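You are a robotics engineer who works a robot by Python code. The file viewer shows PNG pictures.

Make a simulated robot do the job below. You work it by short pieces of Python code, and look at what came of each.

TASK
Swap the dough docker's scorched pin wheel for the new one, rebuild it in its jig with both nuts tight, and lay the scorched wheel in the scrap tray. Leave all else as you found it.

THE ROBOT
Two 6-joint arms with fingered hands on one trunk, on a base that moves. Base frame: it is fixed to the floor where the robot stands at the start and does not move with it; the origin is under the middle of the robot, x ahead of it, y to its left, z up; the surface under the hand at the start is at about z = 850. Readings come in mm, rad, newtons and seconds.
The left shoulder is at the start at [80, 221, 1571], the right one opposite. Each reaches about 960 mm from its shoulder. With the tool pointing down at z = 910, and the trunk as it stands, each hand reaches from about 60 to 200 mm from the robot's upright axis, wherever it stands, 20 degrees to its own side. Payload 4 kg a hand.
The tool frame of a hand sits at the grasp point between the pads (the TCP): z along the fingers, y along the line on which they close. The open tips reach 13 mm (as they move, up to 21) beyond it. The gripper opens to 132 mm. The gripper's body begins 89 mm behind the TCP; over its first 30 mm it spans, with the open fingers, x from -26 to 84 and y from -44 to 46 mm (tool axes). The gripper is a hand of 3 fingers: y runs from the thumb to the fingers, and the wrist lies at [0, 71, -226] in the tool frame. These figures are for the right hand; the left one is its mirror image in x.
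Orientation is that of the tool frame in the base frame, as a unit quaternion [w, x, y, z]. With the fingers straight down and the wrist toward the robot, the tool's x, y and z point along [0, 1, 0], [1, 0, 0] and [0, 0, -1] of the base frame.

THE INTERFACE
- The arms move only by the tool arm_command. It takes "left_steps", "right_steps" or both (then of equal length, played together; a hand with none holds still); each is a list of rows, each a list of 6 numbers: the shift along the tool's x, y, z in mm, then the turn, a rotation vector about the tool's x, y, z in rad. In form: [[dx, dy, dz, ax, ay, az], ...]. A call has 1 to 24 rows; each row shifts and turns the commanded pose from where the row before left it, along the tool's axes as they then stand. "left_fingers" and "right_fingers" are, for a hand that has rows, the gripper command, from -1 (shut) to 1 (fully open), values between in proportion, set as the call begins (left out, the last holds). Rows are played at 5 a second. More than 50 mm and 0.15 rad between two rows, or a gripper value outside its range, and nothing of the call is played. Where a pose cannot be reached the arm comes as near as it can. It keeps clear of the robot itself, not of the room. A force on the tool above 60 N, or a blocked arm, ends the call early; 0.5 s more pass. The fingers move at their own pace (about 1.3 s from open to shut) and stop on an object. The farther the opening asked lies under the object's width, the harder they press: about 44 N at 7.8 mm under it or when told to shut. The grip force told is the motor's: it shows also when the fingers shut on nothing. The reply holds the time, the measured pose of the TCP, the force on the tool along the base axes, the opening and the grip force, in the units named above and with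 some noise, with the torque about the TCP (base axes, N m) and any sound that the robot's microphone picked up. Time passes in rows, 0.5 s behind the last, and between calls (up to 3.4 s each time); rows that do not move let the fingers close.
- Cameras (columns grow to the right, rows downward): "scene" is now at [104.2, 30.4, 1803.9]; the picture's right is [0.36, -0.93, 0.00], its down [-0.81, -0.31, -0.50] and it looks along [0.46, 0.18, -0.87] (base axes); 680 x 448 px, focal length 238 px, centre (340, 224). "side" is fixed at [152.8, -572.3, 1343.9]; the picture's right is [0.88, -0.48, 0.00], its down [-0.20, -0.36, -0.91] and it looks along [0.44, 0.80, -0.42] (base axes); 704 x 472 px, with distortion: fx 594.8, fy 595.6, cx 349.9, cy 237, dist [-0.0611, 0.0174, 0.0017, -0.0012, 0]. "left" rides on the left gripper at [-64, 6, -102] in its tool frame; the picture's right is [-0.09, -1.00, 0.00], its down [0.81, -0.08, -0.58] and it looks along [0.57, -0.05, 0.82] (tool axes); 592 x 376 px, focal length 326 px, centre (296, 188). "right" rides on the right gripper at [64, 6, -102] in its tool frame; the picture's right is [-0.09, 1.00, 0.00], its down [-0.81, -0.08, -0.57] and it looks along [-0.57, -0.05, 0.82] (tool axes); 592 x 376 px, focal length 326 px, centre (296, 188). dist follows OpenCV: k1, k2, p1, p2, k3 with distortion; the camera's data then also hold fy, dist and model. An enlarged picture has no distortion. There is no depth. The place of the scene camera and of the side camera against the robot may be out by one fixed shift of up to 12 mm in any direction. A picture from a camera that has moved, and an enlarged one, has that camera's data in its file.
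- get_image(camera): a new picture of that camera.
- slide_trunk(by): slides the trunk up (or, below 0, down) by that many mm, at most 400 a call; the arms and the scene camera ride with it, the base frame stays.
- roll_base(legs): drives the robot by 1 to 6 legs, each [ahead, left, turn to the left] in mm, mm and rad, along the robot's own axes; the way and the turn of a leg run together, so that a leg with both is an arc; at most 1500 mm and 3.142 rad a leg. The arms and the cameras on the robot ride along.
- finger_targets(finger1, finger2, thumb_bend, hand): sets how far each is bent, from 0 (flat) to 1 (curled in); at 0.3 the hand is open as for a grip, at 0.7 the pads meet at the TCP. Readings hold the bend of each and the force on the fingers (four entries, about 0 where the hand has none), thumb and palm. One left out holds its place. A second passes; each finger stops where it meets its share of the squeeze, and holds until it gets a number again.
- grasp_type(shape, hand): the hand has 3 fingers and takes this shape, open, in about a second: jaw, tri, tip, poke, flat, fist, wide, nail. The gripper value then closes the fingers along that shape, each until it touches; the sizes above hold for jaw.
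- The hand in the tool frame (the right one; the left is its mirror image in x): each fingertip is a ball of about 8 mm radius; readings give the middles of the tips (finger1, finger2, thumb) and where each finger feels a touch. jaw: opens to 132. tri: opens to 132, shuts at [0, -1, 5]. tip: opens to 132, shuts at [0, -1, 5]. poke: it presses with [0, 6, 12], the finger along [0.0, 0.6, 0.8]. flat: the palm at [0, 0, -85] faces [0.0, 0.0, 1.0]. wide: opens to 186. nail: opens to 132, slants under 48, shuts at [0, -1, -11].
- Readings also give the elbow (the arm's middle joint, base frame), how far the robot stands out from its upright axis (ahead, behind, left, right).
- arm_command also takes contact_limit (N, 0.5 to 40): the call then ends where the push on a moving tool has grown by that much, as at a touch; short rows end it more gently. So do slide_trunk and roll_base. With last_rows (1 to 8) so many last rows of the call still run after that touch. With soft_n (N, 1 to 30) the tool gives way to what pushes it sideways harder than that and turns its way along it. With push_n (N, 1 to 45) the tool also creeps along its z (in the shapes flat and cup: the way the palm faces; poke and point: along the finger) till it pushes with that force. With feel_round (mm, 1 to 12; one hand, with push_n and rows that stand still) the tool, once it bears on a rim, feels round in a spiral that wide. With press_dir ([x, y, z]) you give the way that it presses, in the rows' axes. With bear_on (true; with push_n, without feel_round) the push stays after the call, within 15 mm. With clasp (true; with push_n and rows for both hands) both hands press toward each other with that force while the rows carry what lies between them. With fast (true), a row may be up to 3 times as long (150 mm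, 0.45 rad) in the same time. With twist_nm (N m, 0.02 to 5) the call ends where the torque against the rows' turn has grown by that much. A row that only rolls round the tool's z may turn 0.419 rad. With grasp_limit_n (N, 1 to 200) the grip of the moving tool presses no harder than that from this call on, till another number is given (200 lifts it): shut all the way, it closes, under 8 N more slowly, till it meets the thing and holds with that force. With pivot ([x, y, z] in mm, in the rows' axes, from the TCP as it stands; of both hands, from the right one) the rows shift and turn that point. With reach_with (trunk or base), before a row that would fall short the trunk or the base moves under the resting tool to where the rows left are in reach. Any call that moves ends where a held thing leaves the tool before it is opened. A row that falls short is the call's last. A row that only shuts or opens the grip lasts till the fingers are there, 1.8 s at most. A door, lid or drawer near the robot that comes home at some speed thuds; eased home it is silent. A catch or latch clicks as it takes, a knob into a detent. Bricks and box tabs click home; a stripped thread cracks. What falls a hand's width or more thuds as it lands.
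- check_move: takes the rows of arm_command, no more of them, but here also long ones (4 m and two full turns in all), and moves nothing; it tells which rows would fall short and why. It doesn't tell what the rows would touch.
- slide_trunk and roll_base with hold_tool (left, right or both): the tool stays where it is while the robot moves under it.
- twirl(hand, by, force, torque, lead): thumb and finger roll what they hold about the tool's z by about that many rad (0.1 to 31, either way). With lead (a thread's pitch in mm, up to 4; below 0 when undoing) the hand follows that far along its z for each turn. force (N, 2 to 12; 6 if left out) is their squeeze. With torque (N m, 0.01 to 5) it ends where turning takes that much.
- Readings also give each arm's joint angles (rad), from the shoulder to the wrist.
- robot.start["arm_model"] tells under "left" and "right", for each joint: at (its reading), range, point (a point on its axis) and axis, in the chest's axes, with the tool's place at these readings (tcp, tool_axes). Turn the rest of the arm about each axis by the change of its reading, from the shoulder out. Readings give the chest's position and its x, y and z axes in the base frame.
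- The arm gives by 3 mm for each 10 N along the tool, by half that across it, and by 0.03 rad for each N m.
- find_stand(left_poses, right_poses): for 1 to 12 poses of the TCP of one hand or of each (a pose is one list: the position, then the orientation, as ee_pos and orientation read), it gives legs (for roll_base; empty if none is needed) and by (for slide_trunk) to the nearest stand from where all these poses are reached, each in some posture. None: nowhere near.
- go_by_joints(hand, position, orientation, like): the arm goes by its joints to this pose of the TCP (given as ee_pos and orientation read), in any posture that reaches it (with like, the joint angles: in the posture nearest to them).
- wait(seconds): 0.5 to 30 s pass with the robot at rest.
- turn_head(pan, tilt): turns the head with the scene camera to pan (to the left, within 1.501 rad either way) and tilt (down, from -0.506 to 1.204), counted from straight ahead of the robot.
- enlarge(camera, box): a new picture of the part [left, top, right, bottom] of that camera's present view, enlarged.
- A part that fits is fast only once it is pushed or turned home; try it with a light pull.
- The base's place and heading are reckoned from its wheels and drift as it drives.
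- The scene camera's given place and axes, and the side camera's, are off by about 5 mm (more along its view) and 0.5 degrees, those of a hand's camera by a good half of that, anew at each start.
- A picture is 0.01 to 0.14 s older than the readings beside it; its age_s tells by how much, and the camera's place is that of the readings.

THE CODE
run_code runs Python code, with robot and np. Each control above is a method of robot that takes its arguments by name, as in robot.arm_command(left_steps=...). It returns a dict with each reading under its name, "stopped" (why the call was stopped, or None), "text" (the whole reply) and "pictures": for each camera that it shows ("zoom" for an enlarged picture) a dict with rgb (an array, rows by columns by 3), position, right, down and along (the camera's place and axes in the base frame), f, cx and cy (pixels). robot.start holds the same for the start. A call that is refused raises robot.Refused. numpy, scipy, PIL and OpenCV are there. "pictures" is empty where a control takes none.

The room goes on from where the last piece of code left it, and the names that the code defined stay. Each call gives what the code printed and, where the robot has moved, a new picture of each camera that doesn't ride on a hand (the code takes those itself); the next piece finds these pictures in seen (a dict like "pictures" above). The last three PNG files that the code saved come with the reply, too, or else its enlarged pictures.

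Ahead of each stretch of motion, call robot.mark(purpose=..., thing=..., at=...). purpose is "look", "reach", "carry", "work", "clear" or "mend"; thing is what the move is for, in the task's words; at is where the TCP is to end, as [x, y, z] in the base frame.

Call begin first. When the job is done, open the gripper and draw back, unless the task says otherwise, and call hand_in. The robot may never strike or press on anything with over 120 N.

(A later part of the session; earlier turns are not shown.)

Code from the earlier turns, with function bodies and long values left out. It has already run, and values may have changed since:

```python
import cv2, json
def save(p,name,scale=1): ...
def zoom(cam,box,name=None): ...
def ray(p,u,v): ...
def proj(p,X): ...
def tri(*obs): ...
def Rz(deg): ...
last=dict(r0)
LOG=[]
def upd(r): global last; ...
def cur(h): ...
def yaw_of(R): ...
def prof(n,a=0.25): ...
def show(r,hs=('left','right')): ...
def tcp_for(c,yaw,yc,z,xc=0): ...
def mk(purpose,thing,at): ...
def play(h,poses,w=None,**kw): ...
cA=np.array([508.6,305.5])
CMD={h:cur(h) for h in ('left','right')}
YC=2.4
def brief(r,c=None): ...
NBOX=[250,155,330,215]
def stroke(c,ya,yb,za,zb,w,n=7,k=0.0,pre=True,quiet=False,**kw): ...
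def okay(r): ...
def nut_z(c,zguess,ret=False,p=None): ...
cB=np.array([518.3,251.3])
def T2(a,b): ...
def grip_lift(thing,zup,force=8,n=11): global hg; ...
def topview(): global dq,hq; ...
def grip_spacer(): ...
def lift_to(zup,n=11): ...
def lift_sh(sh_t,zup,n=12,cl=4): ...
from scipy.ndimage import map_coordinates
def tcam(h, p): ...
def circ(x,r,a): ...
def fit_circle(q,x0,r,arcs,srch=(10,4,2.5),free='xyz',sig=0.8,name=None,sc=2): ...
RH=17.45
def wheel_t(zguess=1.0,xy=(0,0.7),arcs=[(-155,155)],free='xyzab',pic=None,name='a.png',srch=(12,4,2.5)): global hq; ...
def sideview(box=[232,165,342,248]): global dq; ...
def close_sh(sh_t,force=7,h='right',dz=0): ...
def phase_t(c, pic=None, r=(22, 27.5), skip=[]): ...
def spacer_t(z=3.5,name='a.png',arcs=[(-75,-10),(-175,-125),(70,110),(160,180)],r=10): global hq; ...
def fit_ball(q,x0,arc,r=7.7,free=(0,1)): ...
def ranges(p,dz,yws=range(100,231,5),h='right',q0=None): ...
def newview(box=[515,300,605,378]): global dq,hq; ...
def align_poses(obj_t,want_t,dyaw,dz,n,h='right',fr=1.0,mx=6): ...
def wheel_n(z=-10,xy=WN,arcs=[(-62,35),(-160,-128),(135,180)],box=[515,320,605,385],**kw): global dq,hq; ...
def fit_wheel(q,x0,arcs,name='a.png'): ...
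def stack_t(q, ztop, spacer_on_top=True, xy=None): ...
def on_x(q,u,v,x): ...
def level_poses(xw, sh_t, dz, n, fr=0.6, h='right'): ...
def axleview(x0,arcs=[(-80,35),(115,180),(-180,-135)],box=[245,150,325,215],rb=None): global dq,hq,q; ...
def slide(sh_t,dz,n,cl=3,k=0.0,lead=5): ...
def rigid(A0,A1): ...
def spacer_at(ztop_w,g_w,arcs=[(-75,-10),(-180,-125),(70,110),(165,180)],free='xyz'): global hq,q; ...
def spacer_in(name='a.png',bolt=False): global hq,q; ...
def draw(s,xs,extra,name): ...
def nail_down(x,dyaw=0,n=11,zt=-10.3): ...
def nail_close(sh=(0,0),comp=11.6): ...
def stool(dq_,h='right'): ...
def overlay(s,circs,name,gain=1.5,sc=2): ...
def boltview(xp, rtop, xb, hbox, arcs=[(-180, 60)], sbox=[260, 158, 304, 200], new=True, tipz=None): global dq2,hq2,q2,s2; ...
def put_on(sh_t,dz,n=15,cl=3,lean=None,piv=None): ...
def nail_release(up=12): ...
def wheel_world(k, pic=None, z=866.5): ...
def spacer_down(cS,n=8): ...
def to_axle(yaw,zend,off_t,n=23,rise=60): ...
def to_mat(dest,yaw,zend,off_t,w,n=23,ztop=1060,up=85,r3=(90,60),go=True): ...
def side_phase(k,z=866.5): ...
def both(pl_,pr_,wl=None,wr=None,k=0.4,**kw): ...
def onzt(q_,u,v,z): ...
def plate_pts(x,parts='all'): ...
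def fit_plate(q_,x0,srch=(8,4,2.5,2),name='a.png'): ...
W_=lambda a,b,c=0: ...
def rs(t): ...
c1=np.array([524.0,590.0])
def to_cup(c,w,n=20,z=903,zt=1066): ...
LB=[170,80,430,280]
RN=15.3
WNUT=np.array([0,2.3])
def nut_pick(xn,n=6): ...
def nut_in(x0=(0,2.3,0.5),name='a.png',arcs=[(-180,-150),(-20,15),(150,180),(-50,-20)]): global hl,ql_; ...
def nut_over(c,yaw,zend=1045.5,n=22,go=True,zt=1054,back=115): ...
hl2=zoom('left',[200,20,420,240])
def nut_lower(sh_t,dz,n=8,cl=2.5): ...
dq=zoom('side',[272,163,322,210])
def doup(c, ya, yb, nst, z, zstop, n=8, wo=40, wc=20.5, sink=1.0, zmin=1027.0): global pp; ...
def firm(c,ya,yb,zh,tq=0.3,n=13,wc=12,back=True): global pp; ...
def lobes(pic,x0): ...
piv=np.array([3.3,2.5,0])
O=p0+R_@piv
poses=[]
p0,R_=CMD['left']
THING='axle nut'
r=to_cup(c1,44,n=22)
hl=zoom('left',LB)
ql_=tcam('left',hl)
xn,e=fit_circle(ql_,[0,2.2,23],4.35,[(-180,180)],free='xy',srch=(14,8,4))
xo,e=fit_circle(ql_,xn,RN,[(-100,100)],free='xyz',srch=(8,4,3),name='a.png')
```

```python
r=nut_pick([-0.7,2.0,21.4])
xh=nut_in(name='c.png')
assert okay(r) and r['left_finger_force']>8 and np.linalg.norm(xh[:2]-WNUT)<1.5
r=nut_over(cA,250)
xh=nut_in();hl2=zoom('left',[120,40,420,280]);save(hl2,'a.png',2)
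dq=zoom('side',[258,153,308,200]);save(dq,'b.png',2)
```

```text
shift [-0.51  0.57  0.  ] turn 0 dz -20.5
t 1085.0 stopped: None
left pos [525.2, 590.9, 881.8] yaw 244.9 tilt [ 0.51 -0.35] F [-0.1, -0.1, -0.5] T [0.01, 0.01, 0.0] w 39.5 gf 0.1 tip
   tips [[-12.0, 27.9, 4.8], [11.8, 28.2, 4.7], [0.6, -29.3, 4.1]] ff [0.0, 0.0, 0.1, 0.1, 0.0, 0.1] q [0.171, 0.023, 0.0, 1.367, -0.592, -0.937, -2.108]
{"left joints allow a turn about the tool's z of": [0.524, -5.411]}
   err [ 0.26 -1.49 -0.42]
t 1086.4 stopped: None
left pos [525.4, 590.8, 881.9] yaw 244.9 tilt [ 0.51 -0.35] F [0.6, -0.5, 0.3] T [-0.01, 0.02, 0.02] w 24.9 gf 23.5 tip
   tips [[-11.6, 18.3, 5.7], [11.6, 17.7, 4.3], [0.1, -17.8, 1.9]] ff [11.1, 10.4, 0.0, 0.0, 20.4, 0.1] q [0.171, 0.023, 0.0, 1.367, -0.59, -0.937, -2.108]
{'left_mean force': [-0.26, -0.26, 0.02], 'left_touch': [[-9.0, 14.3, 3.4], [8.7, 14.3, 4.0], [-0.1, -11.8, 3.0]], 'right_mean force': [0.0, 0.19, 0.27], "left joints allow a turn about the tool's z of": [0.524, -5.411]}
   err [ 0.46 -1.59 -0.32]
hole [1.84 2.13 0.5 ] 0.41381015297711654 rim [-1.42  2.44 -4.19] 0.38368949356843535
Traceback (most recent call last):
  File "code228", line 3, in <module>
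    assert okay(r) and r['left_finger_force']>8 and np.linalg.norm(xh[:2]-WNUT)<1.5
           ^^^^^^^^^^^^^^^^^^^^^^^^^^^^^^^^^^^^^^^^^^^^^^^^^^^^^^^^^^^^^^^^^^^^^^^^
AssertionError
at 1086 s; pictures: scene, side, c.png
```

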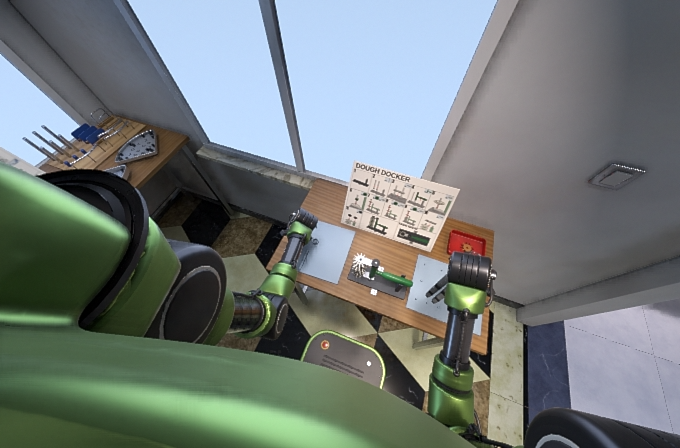

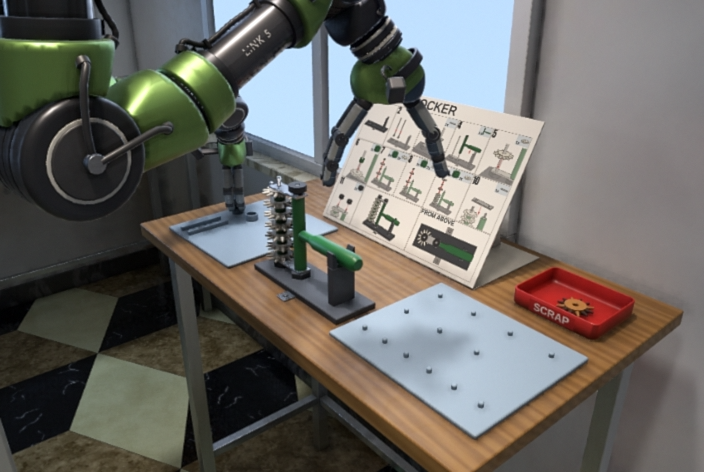

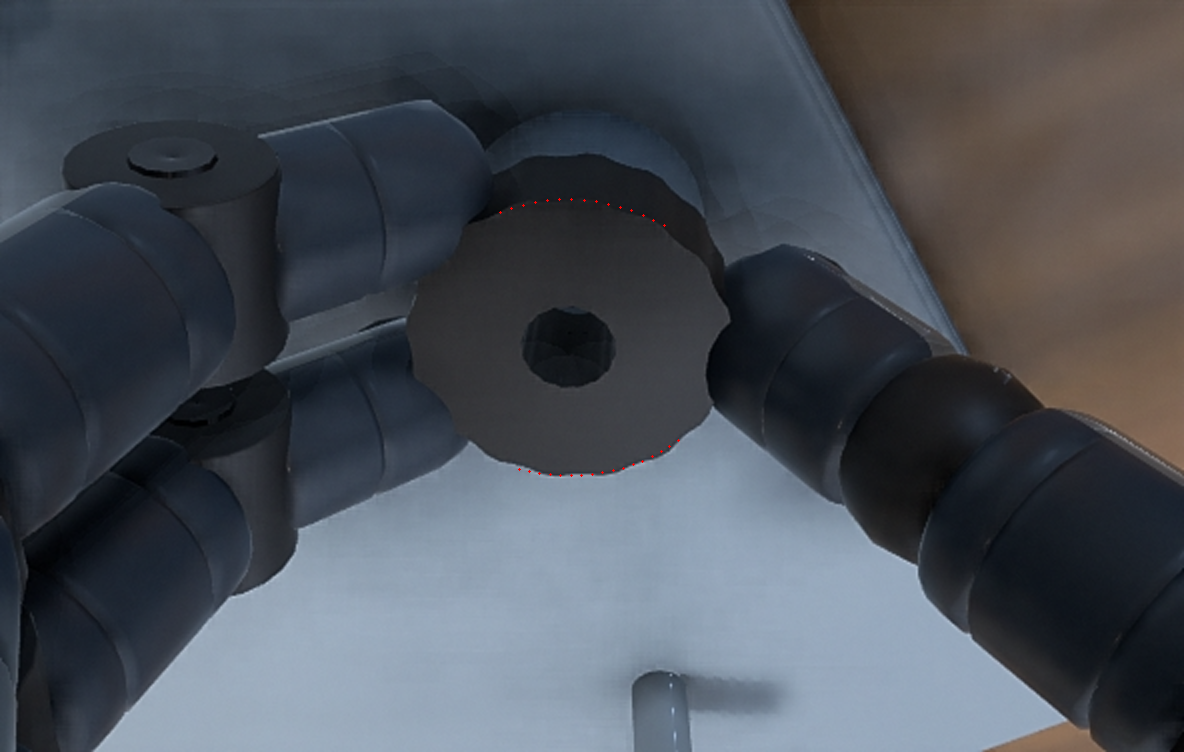

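```python
r=nut_over(cA,250,zend=1044)
xh=nut_in((0,2.2,-1.8),name='c.png');hl2=zoom('left',[120,40,420,280]);save(hl2,'a.png',2)
dq=zoom('side',[258,153,308,200]);save(dq,'b.png',2)
```

```text
(np.float64(29.5), np.float64(0.01), np.float64(0.16), np.float64(0.0001))
t 1091.2 stopped: None
left pos [509.9, 307.6, 1044.0] yaw 250.2 tilt [-0.21  0.15] F [0.5, -0.4, 0.7] T [0.0, 0.02, 0.01] w 24.7 gf 23.6 tip
   tips [[-11.8, 17.9, 3.9], [11.6, 17.7, 4.3], [-1.1, -18.6, 2.6]] ff [12.3, 10.6, 0.0, 0.0, 21.2, 0.0] q [-0.609, 0.014, 0.0, 1.854, -0.731, -1.852, -1.707]
{'left_touch': [[-8.8, 13.0, 4.2], [9.8, 13.4, 4.0], [-0.1, -13.1, 2.9]], "left joints allow a turn about the tool's z of": [1.222, -0.175]}
   err [ 0.48 -0.16  0.  ]
hole [ 0.34  1.66 -1.8 ] 0.2538014529394189 rim [-0.67  1.65 -3.2 ] 0.2301416642838465
at 1091 s; pictures: scene, side, c.png, a.png, b.png
```

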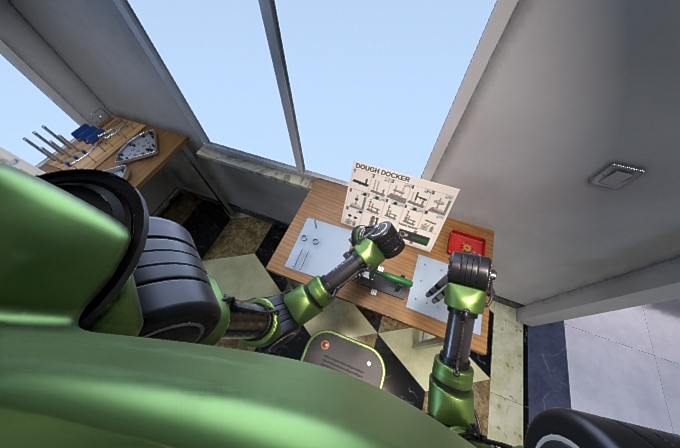

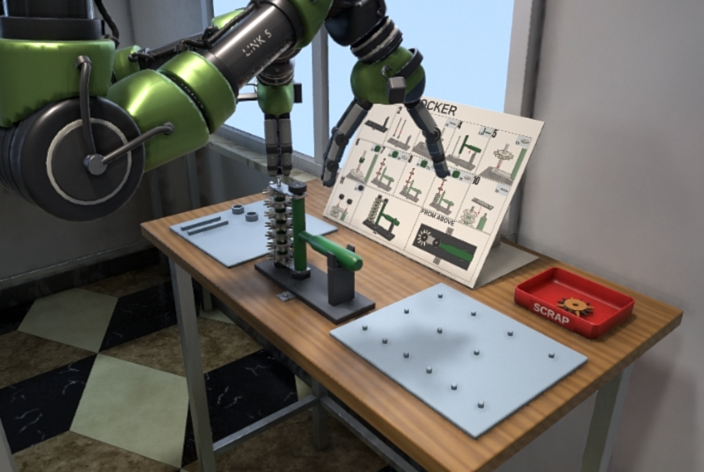

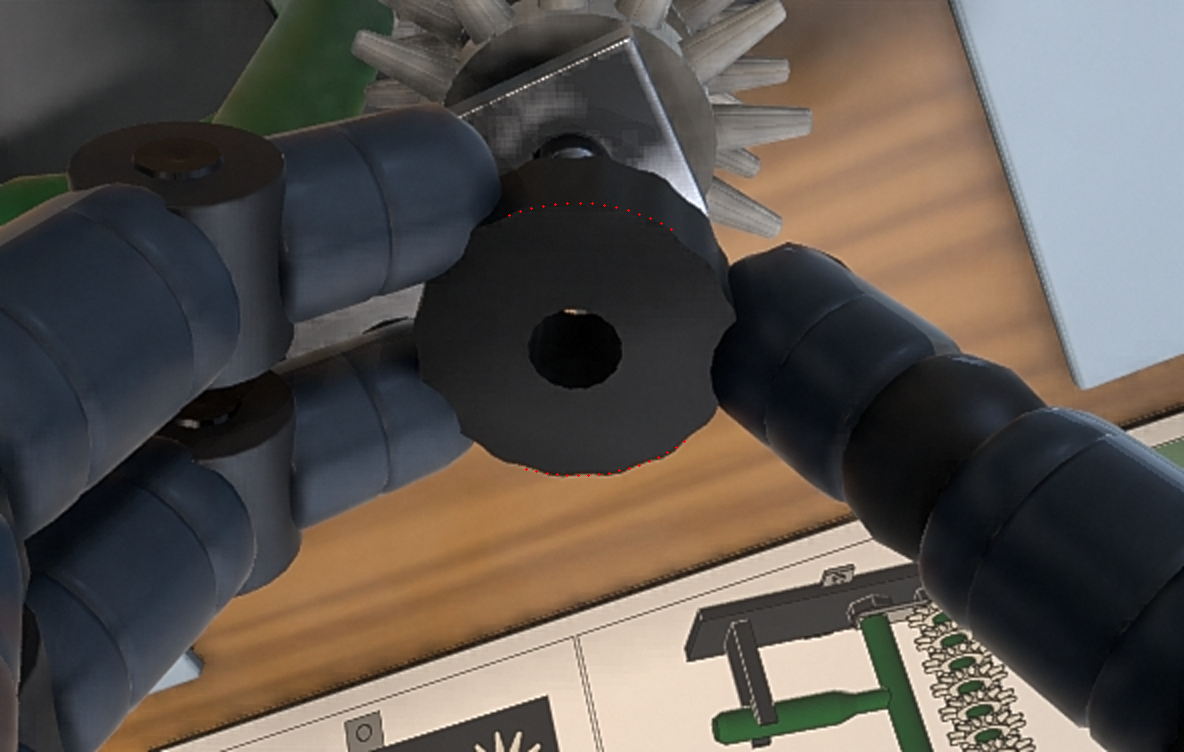

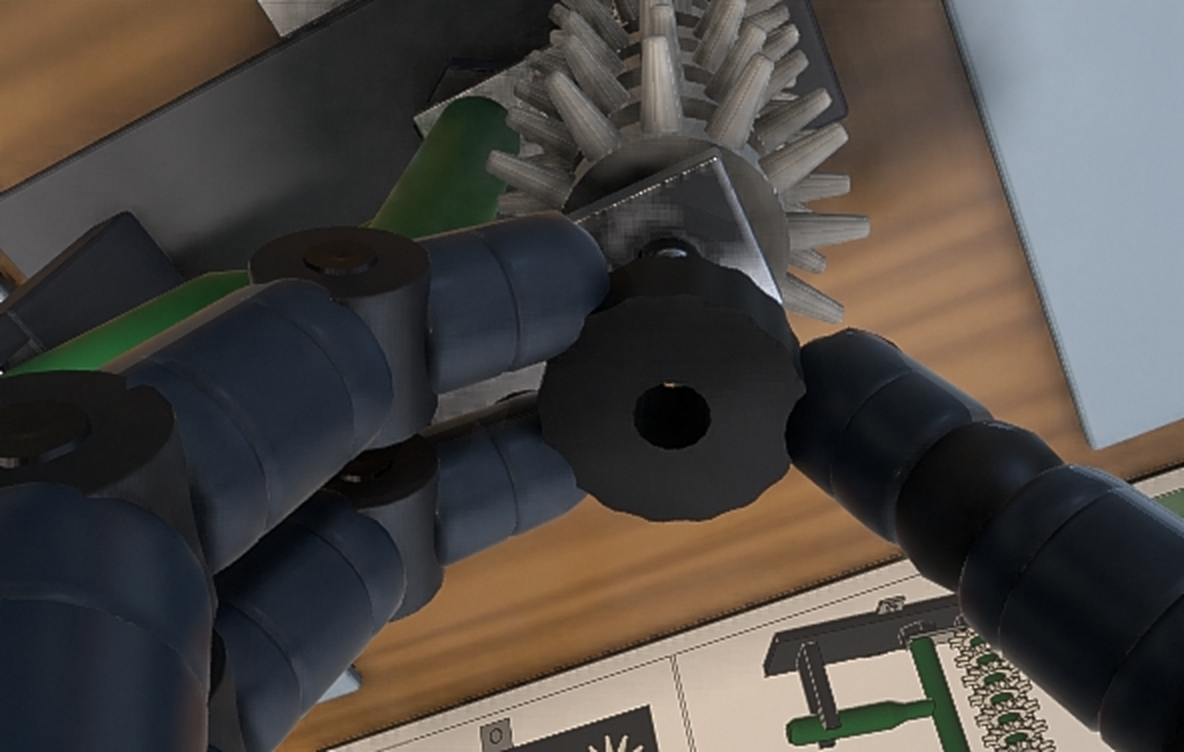

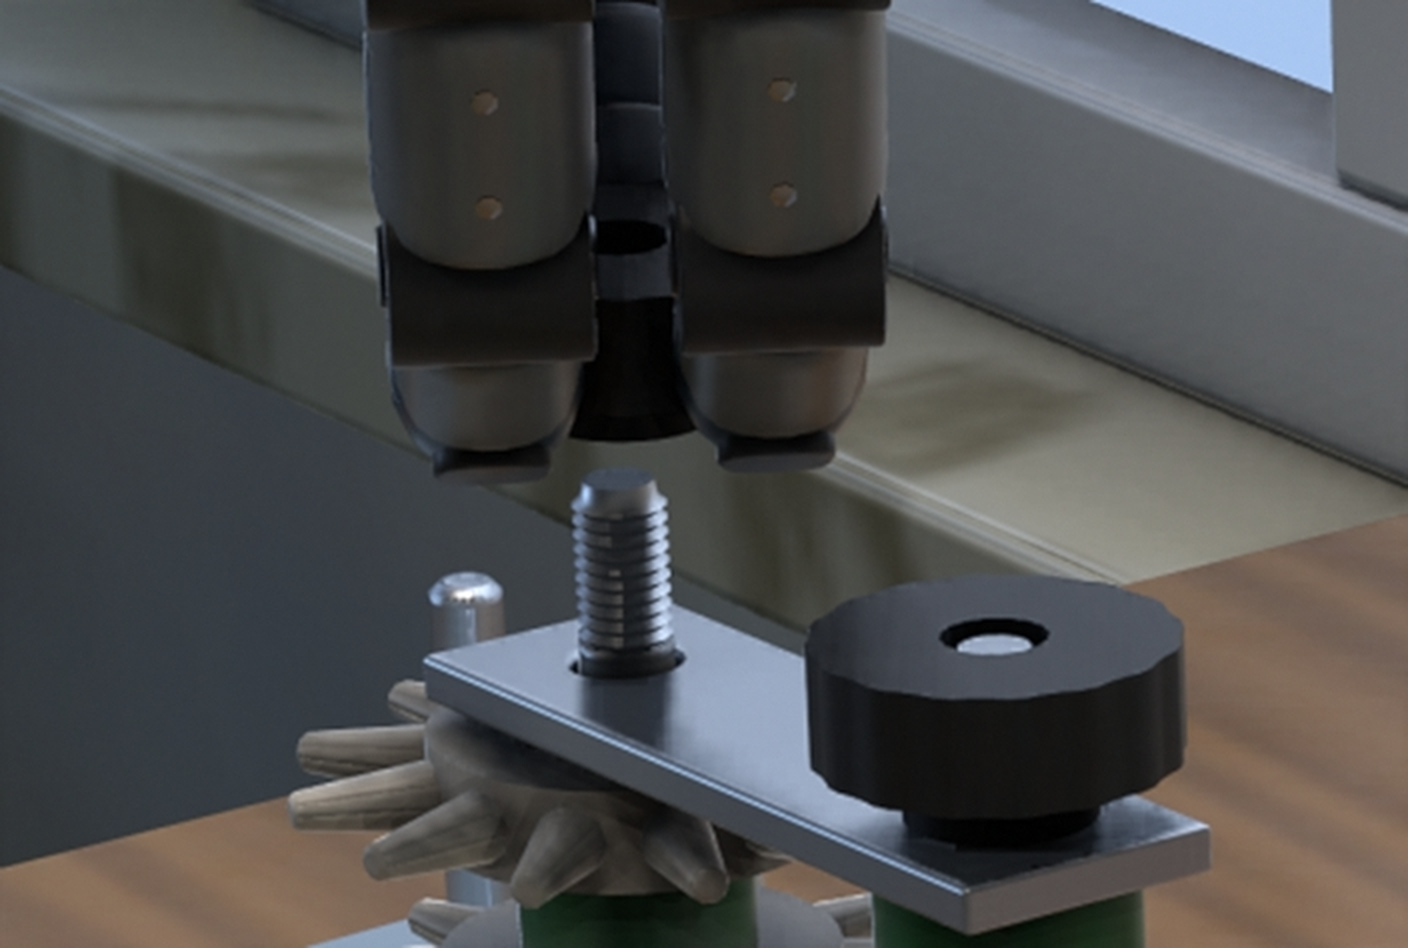

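```python
sp=stool(dq,'left');xn_=np.r_[xh[:3],0,0]
xo,e=fit_circle(sp,xn_,4.35,[(-115,115)],free='xz',srch=(24,12,6,3),name='b.png');print('side sees hole',xo,e);sp['position']=sp['position']-(xo[:3]-xn_[:3])
X,res=tri((ql_,572/2,146/2),(sp,582/2,655/2));print('shank at plate, near side',X,res)
hp=onzt(ql_,572/2,146/2,X[2]);o_,d_=ray(sp,618/2,478/2);T=o_+d_*(hp[1]-o_[1])/d_[1];print('tip',T,'nut',xh[:3])
xw,e=fit_circle(ql_,[0,2,X[2]+5],RH,[(-180,-90),(125,150)],free='xy',srch=(12,6,3),name='a.png');print('top wheel',xw,e)
```

```text
side sees hole [ 0.78  1.66 -1.63  0.    0.  ] 0.3973568590516329
shank at plate, near side [-4.47  2.59 34.33] [0.21, 0.21]
tip [-0.56  2.61 18.82] nut [ 0.34  1.66 -1.8 ]
top wheel [-1.22  1.8  39.33  0.    0.  ] 0.41024594201845255
at 1091 s; pictures: b.png, a.png
```

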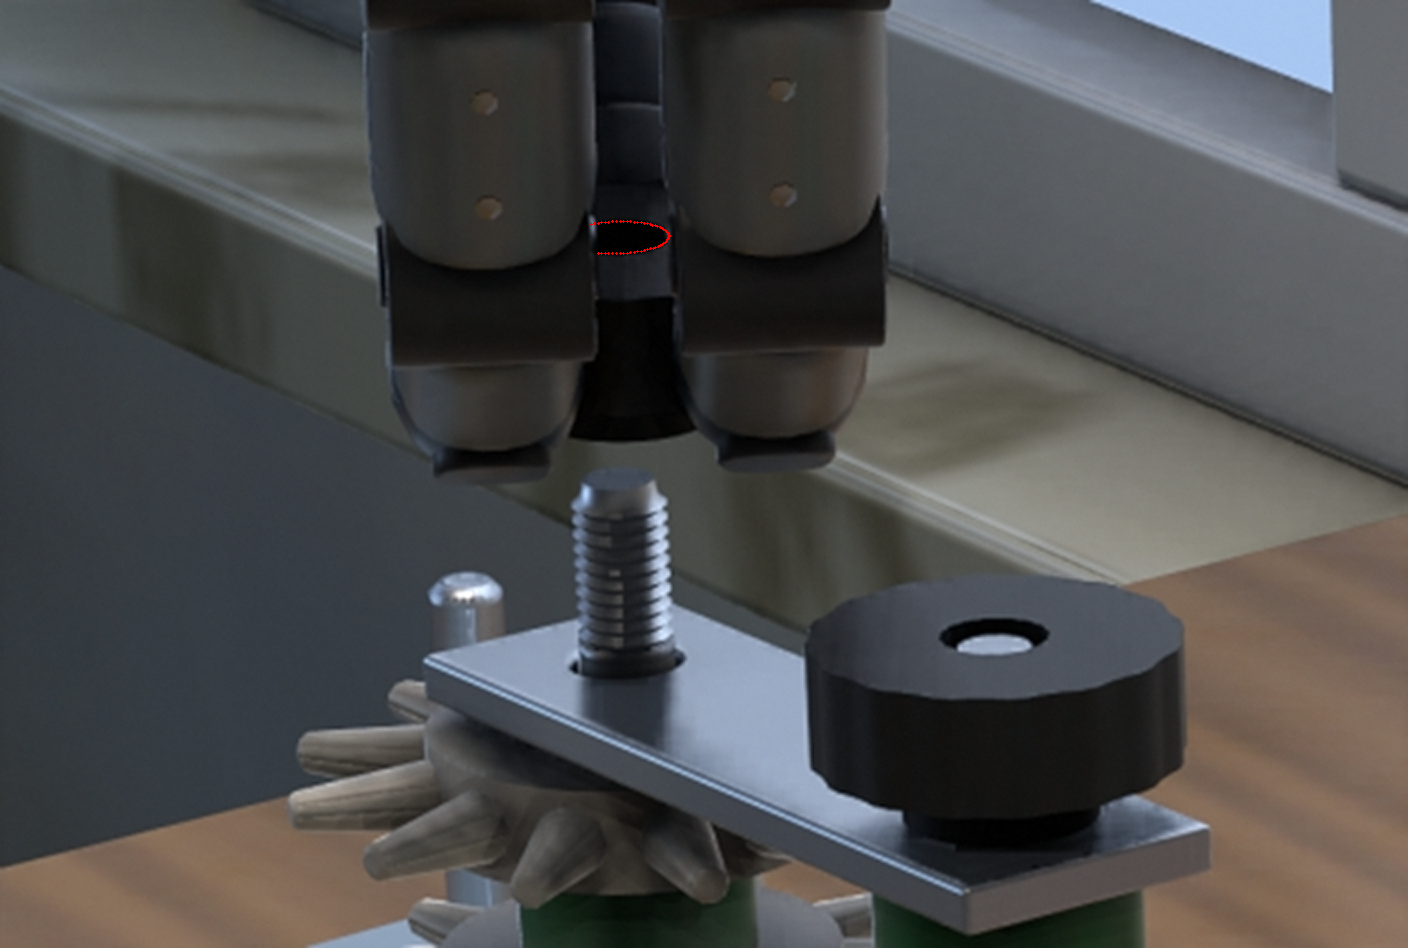

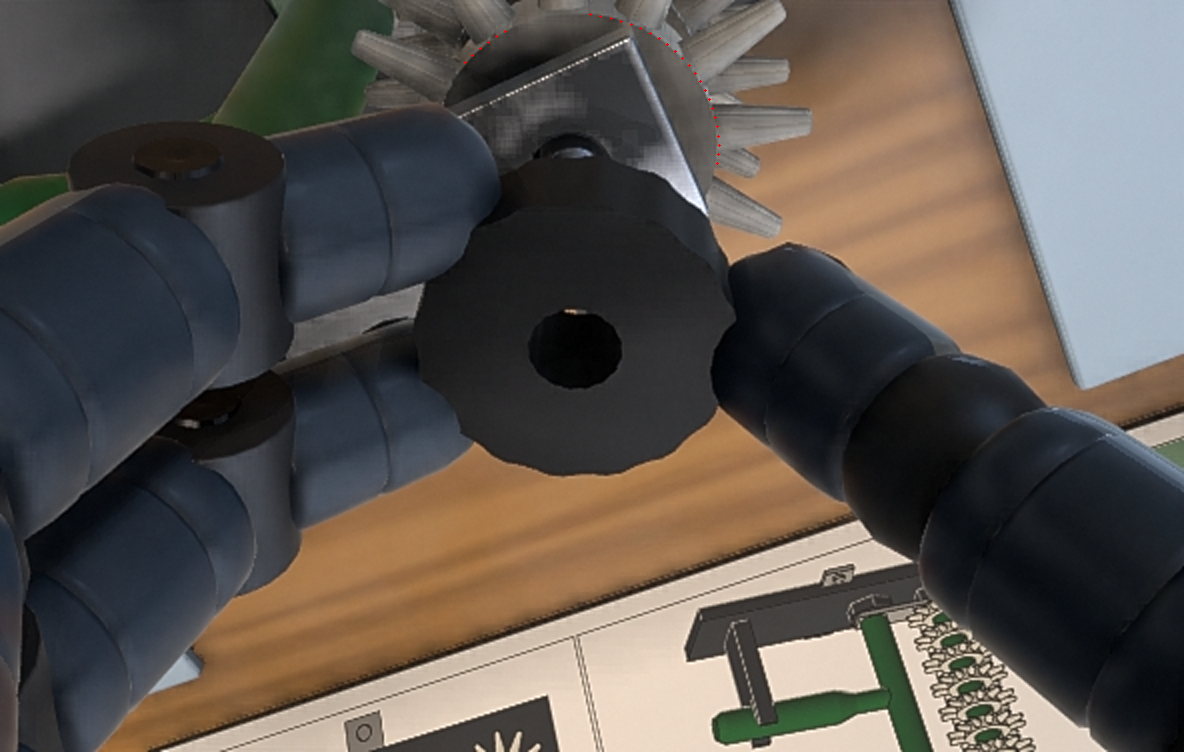

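```python
r=nut_lower((-0.8,0.7),-15.5)
xh=nut_in(xh[:3]);(z0,du,sc),pp=nut_z(cA,1031.2,True);print('rests at',z0,du,sc);save(pp,'b.png',1.5)
p0,R_=CMD['left'];print(p0,p0+R_@[0,YC,0])
```

```text
t 1093.3 stopped: None
left pos [508.6, 303.5, 1029.2] yaw 250.2 tilt [-0.23  0.04] F [-0.1, -1.3, 1.4] T [-0.09, 0.03, -0.02] w 24.7 gf 23.9 tip
   tips [[-11.8, 17.9, 3.9], [11.6, 17.7, 4.3], [-1.1, -18.6, 2.6]] ff [12.6, 10.9, 0.0, 0.0, 21.5, 0.0] q [-0.611, 0.007, 0.0, 1.817, -0.721, -1.822, -1.674]
{'left_touch': [[-9.8, 13.0, 4.2], [9.2, 13.4, 4.1], [-0.3, -13.9, 2.7]], "left joints allow a turn about the tool's z of": [1.222, -0.175]}
   err [-0.02 -3.81  0.7 ]
hole [ 0.41  1.49 -1.8 ] 0.3395927376578399 rim [-0.47  1.43 -3.03] 0.2956046813850559
rests at 1030.7999999999856 1.7676529890488055 0.4812363386154175
[ 508.62  307.31 1028.5 ] [ 507.8   305.05 1028.5 ]
at 1093 s; pictures: scene, side, a.png, b.png
```

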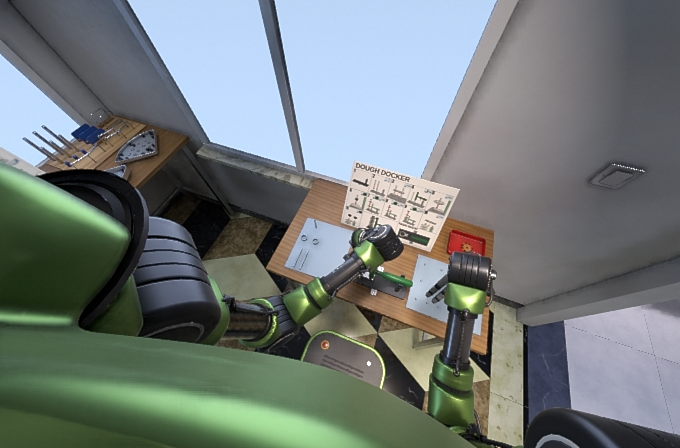

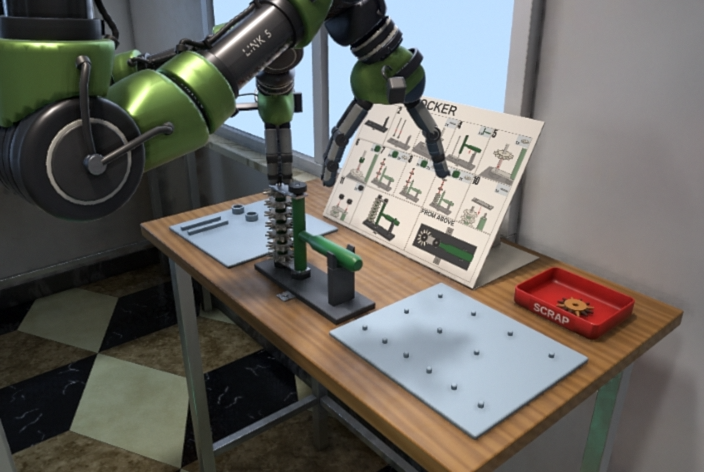

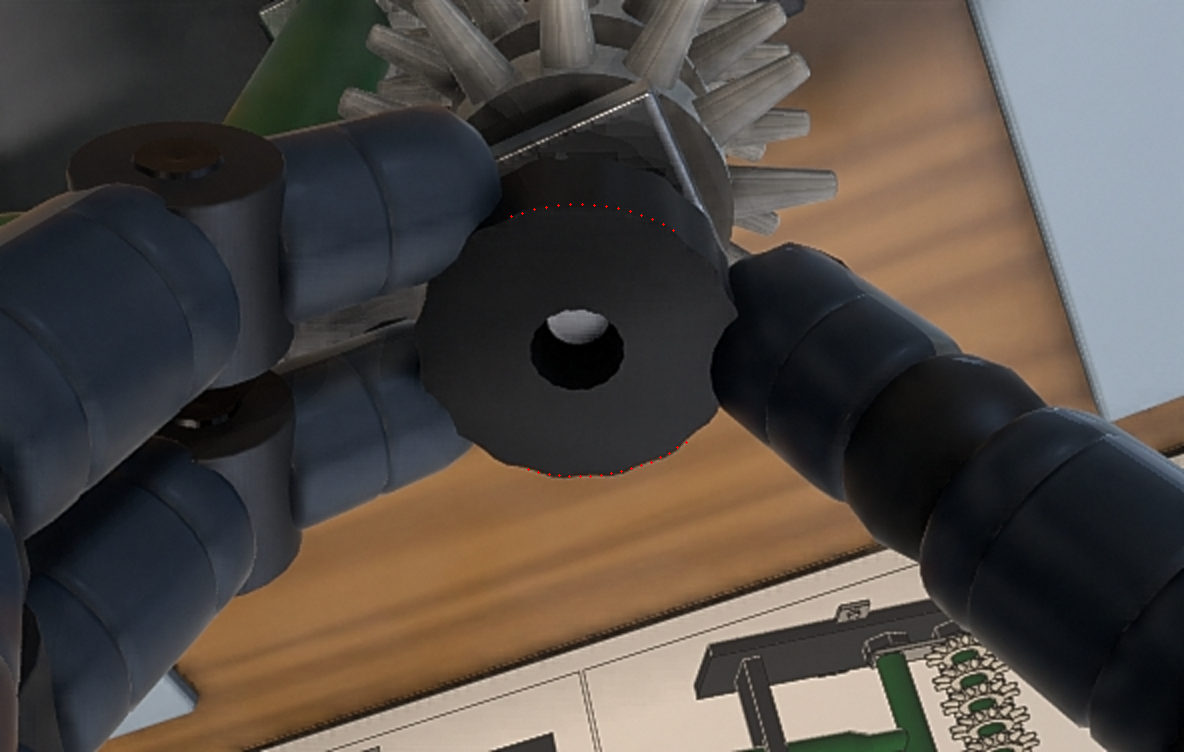

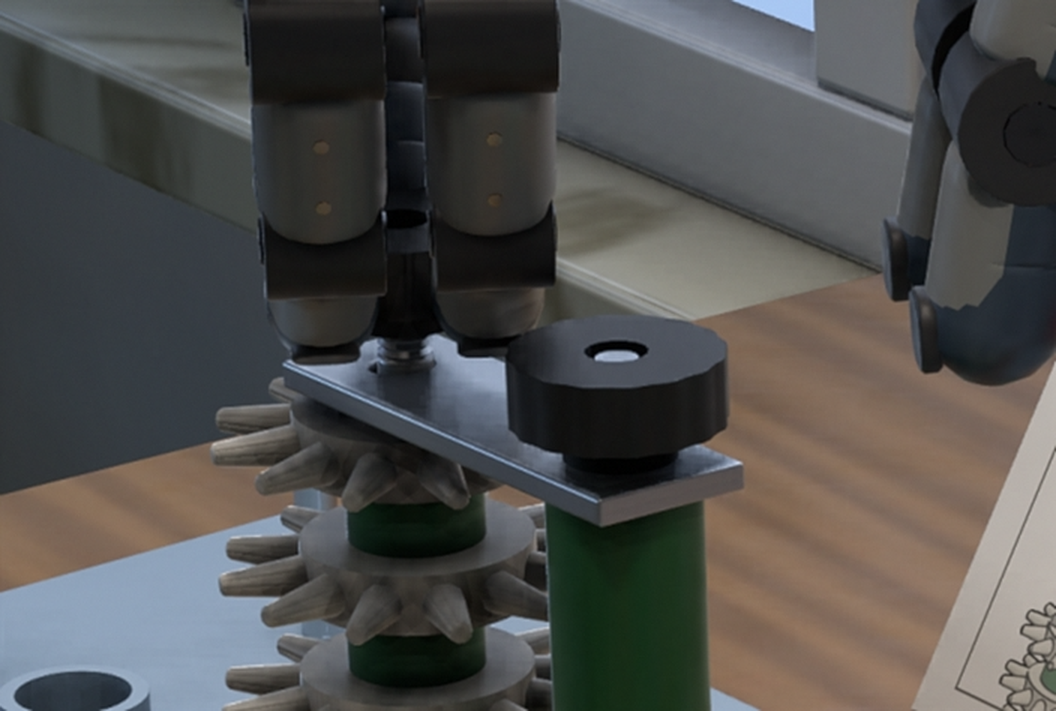

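```python
mk('work',THING,tcp_for(cA,179,YC,1030))
p0,R_=CMD['left']
r=stroke(cA,250,179,p0[2],p0[2]-0.4,20.5,n=9,pre=False,k=0.2)
(zA,du,sc),pp=nut_z(cA,1031.0,True);print('after',zA,du,sc);save(pp,'c.png',1.5)
assert okay(r) and sc>0.6 and abs(zA-1031.1)<1
zA=doup(cA,263,179,4,zA,1027.3,wo=36);save(pp,'b.png',1.5)
```

```text
1095.5  ctr [   1.1    -1.16 1029.7 ] yaw 179 F [-0.6, 0.1, 2.8] Tz 0.03 w 24.4 g 22.6 y [16.3, 16.8, -18.6]
after 1031.2499999999852 3.074835756041632 0.9507954120635986
1101.5  ctr [   0.9    -1.65 1031.2 ] yaw 179 F [-0.8, 0.3, -0.3] Tz 0.03 w 23.7 g 16.9 y [18.7, 20.2, -17.4]
   nut top 1030.20 side 1.1 score 0.96
1107.9  ctr [   0.6    -1.56 1030.11] yaw 179 F [-0.1, -0.3, 0.3] Tz 0.04 w 25.4 g 19.0 y [19.2, 16.9, -18.2]
   nut top 1030.55 side 0.9 score 0.95
1114.0  ctr [   1.5    -1.26 1030.62] yaw 179 F [-0.5, -0.4, 1.0] Tz 0.03 w 24.1 g 20.3 y [19.2, 18.7, -17.2]
   nut top 1029.70 side 0.6 score 0.96
1120.1  ctr [   0.6     0.04 1029.69] yaw 179 F [-1.0, -0.8, 0.2] Tz 0.07 w 22.6 g 13.4 y [18.9, 18.2, -19.1]
   nut top 1030.00 side 0.2 score 0.94
at 1120 s; pictures: scene, side, c.png, b.png
```

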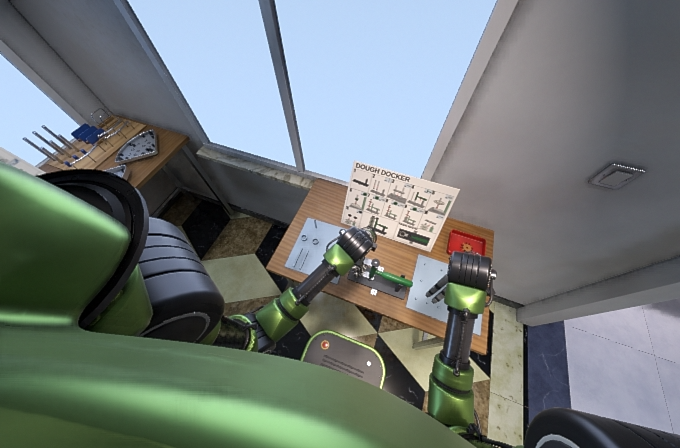

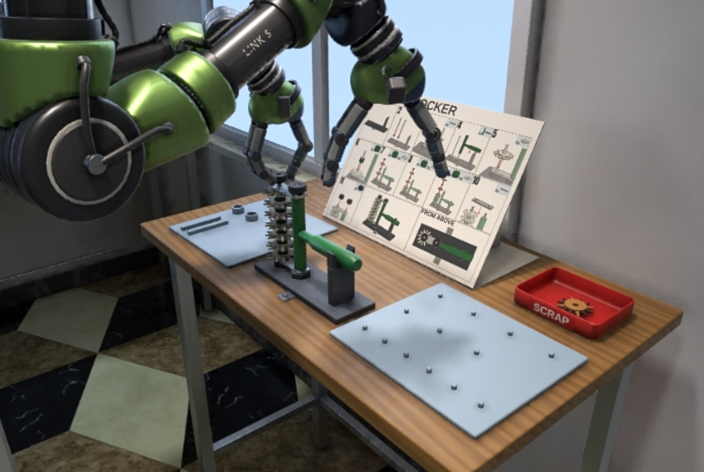

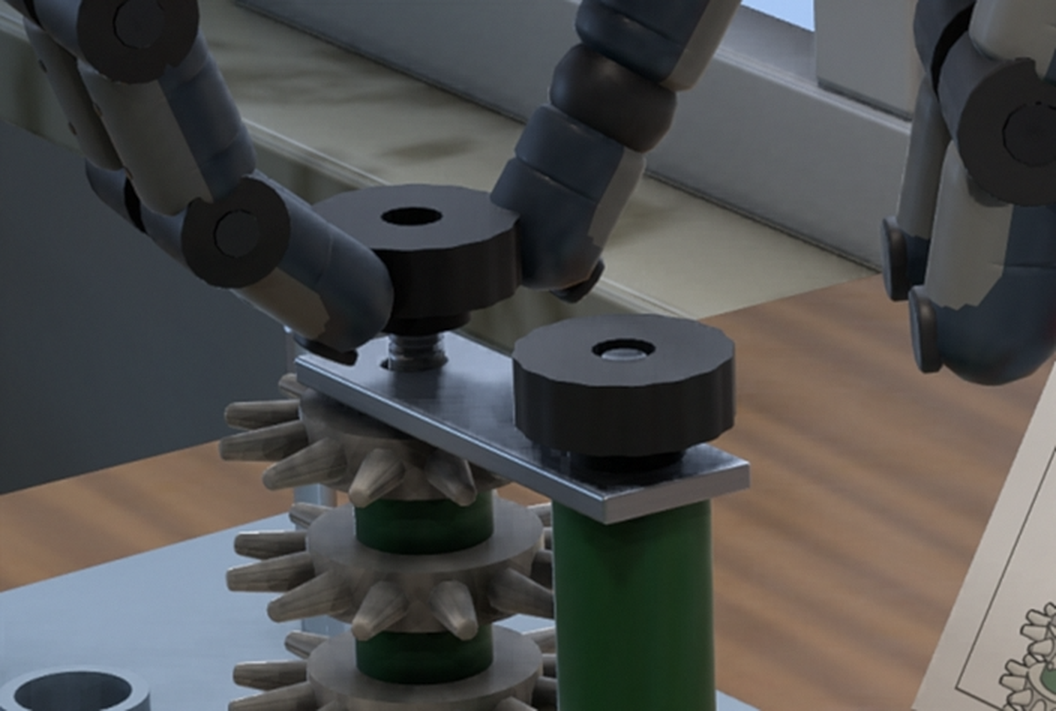

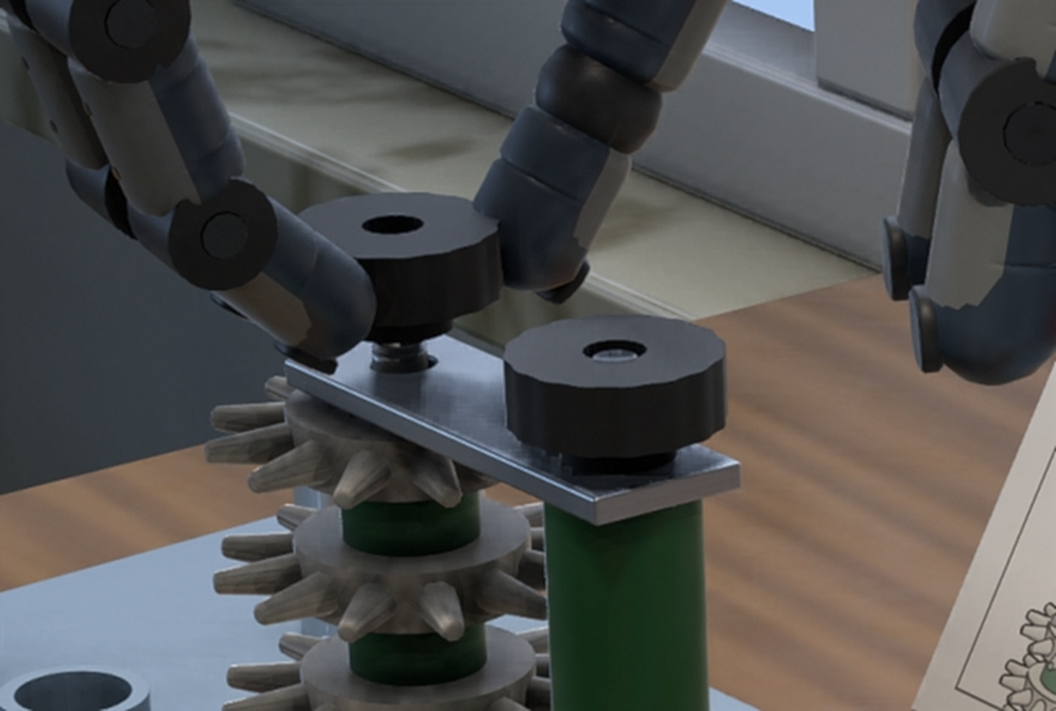

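```python
mk('work',THING,tcp_for(cA,179,YC,1028))
zA=doup(cA,263,179,8,1029.8,1027.3,wo=36,zmin=1027.5,sink=0.8);save(pp,'b.png',1.5)
hl=zoom('left',[240,130,350,210]);save(hl,'a.png',1.5)
```

```text
1126.2  ctr [  -1.1     0.04 1029.22] yaw 179 F [0.0, -1.1, 0.1] Tz 0.02 w 26.2 g 32.9 y [17.9, 18.1, -18.7]
   nut top 1029.35 side -0.0 score 0.95
1132.4  ctr [  -1.4    -0.95 1029.71] yaw 179 F [0.2, -1.3, 2.7] Tz -0.01 w 24.5 g 18.7 y [19.5, 16.6, -18.1]
   nut top 1029.40 side -0.4 score 0.94
1138.4  ctr [   0.4    -2.46 1028.72] yaw 179 F [-1.3, 0.4, -0.4] Tz 0.0 w 23.9 g 21.3 y [19.2, 19.3, -18.4]
   nut top 1028.60 side 0.6 score 0.95
1144.6  ctr [  -1.8    -0.06 1029.  ] yaw 179 F [0.2, -0.5, 0.5] Tz -0.01 w 24.0 g 19.9 y [19.4, 18.2, -17.7]
   nut top 1028.60 side -1.1 score 0.95
1150.9  ctr [  -0.1    -0.26 1027.9 ] yaw 179 F [-0.1, -0.8, 0.8] Tz 0.04 w 25.2 g 27.4 y [17.9, 18.3, -16.9]
   nut top 1028.15 side -0.1 score 0.95
1156.8  ctr [  -0.5    -0.16 1027.91] yaw 179 F [0.8, -1.4, 1.6] Tz 0.03 w 25.5 g 27.8 y [19.2, 17.9, -18.7]
   nut top 1028.25 side -0.9 score 0.95
1162.5  ctr [   0.5    -1.86 1027.11] yaw 179 F [-0.8, 0.8, -0.1] Tz 0.0 w 23.9 g 21.1 y [17.7, 19.6, -17.7]
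   nut top 1027.70 side 0.5 score 0.95
1168.8  ctr [  -1.     -0.35 1027.9 ] yaw 179 F [0.2, 0.0, -0.1] Tz 0.01 w 24.7 g 23.1 y [20.0, 18.9, -17.2]
   nut top 1027.60 side 0.1 score 0.95
at 1169 s; pictures: scene, side, b.png, a.png
```

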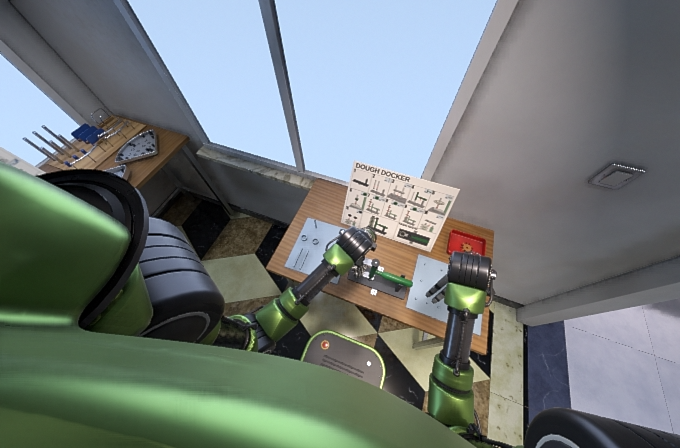

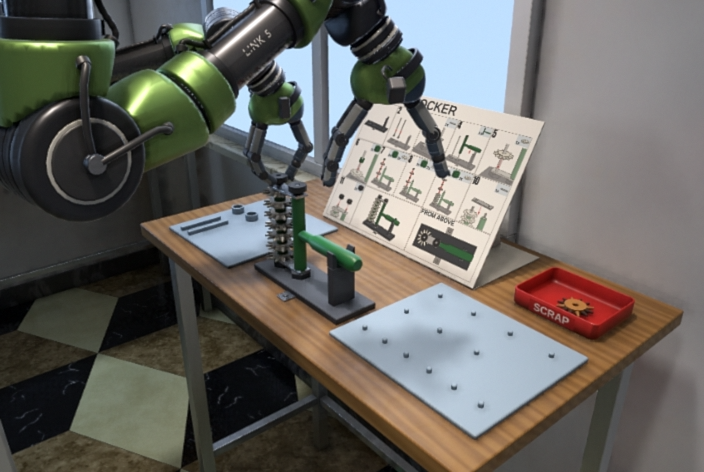

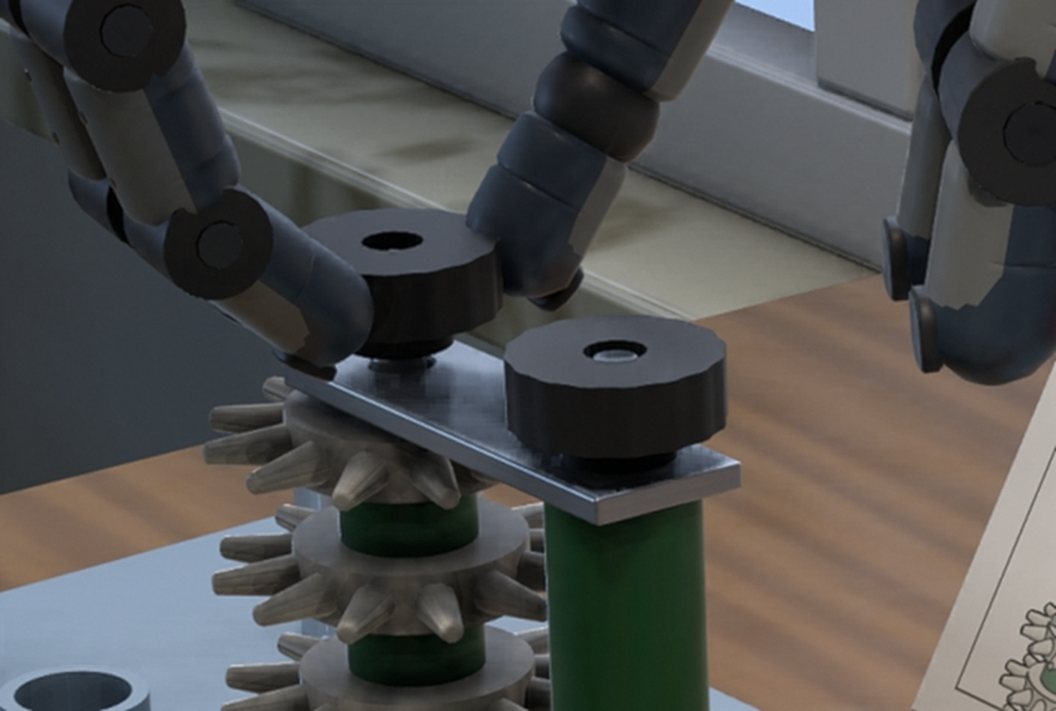

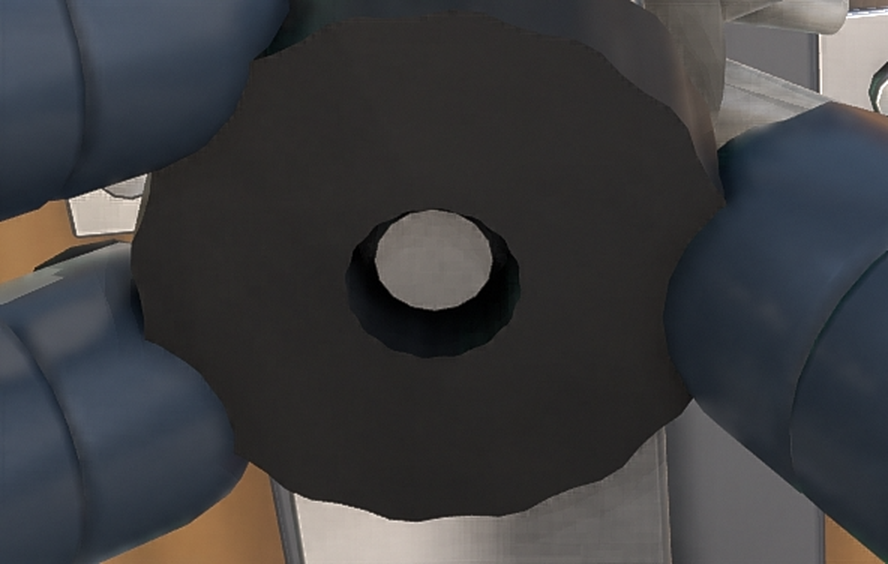

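```python
mk('work',THING,tcp_for(cA,179,YC,1027.5))
zA=doup(cA,263,179,3,1027.5,1026.5,wo=36,zmin=1027.4,sink=0.5);save(pp,'b.png',1.5)
hl=zoom('left',[240,130,350,210]);save(hl,'a.png',1.5)
```

```text
1174.8  ctr [  -0.3    -0.96 1027.4 ] yaw 179 F [-0.9, 0.0, -0.4] Tz 0.05 w 23.8 g 21.0 y [19.4, 18.7, -17.9]
   nut top 1027.05 side 0.1 score 0.91
1181.1  ctr [  -1.3    -0.47 1027.51] yaw 179 F [0.0, -0.3, -0.4] Tz 0.03 w 24.3 g 15.0 y [20.3, 18.7, -18.7]
   nut top 1027.10 side -1.4 score 0.88
1187.2  ctr [  -1.1    -0.36 1027.5 ] yaw 179 F [0.4, -0.5, 0.8] Tz 0.04 w 23.5 g 16.5 y [18.5, 18.9, -18.5]
   nut top 1026.80 side 0.1 score 0.82
at 1187 s; pictures: scene, side, b.png, a.png
```

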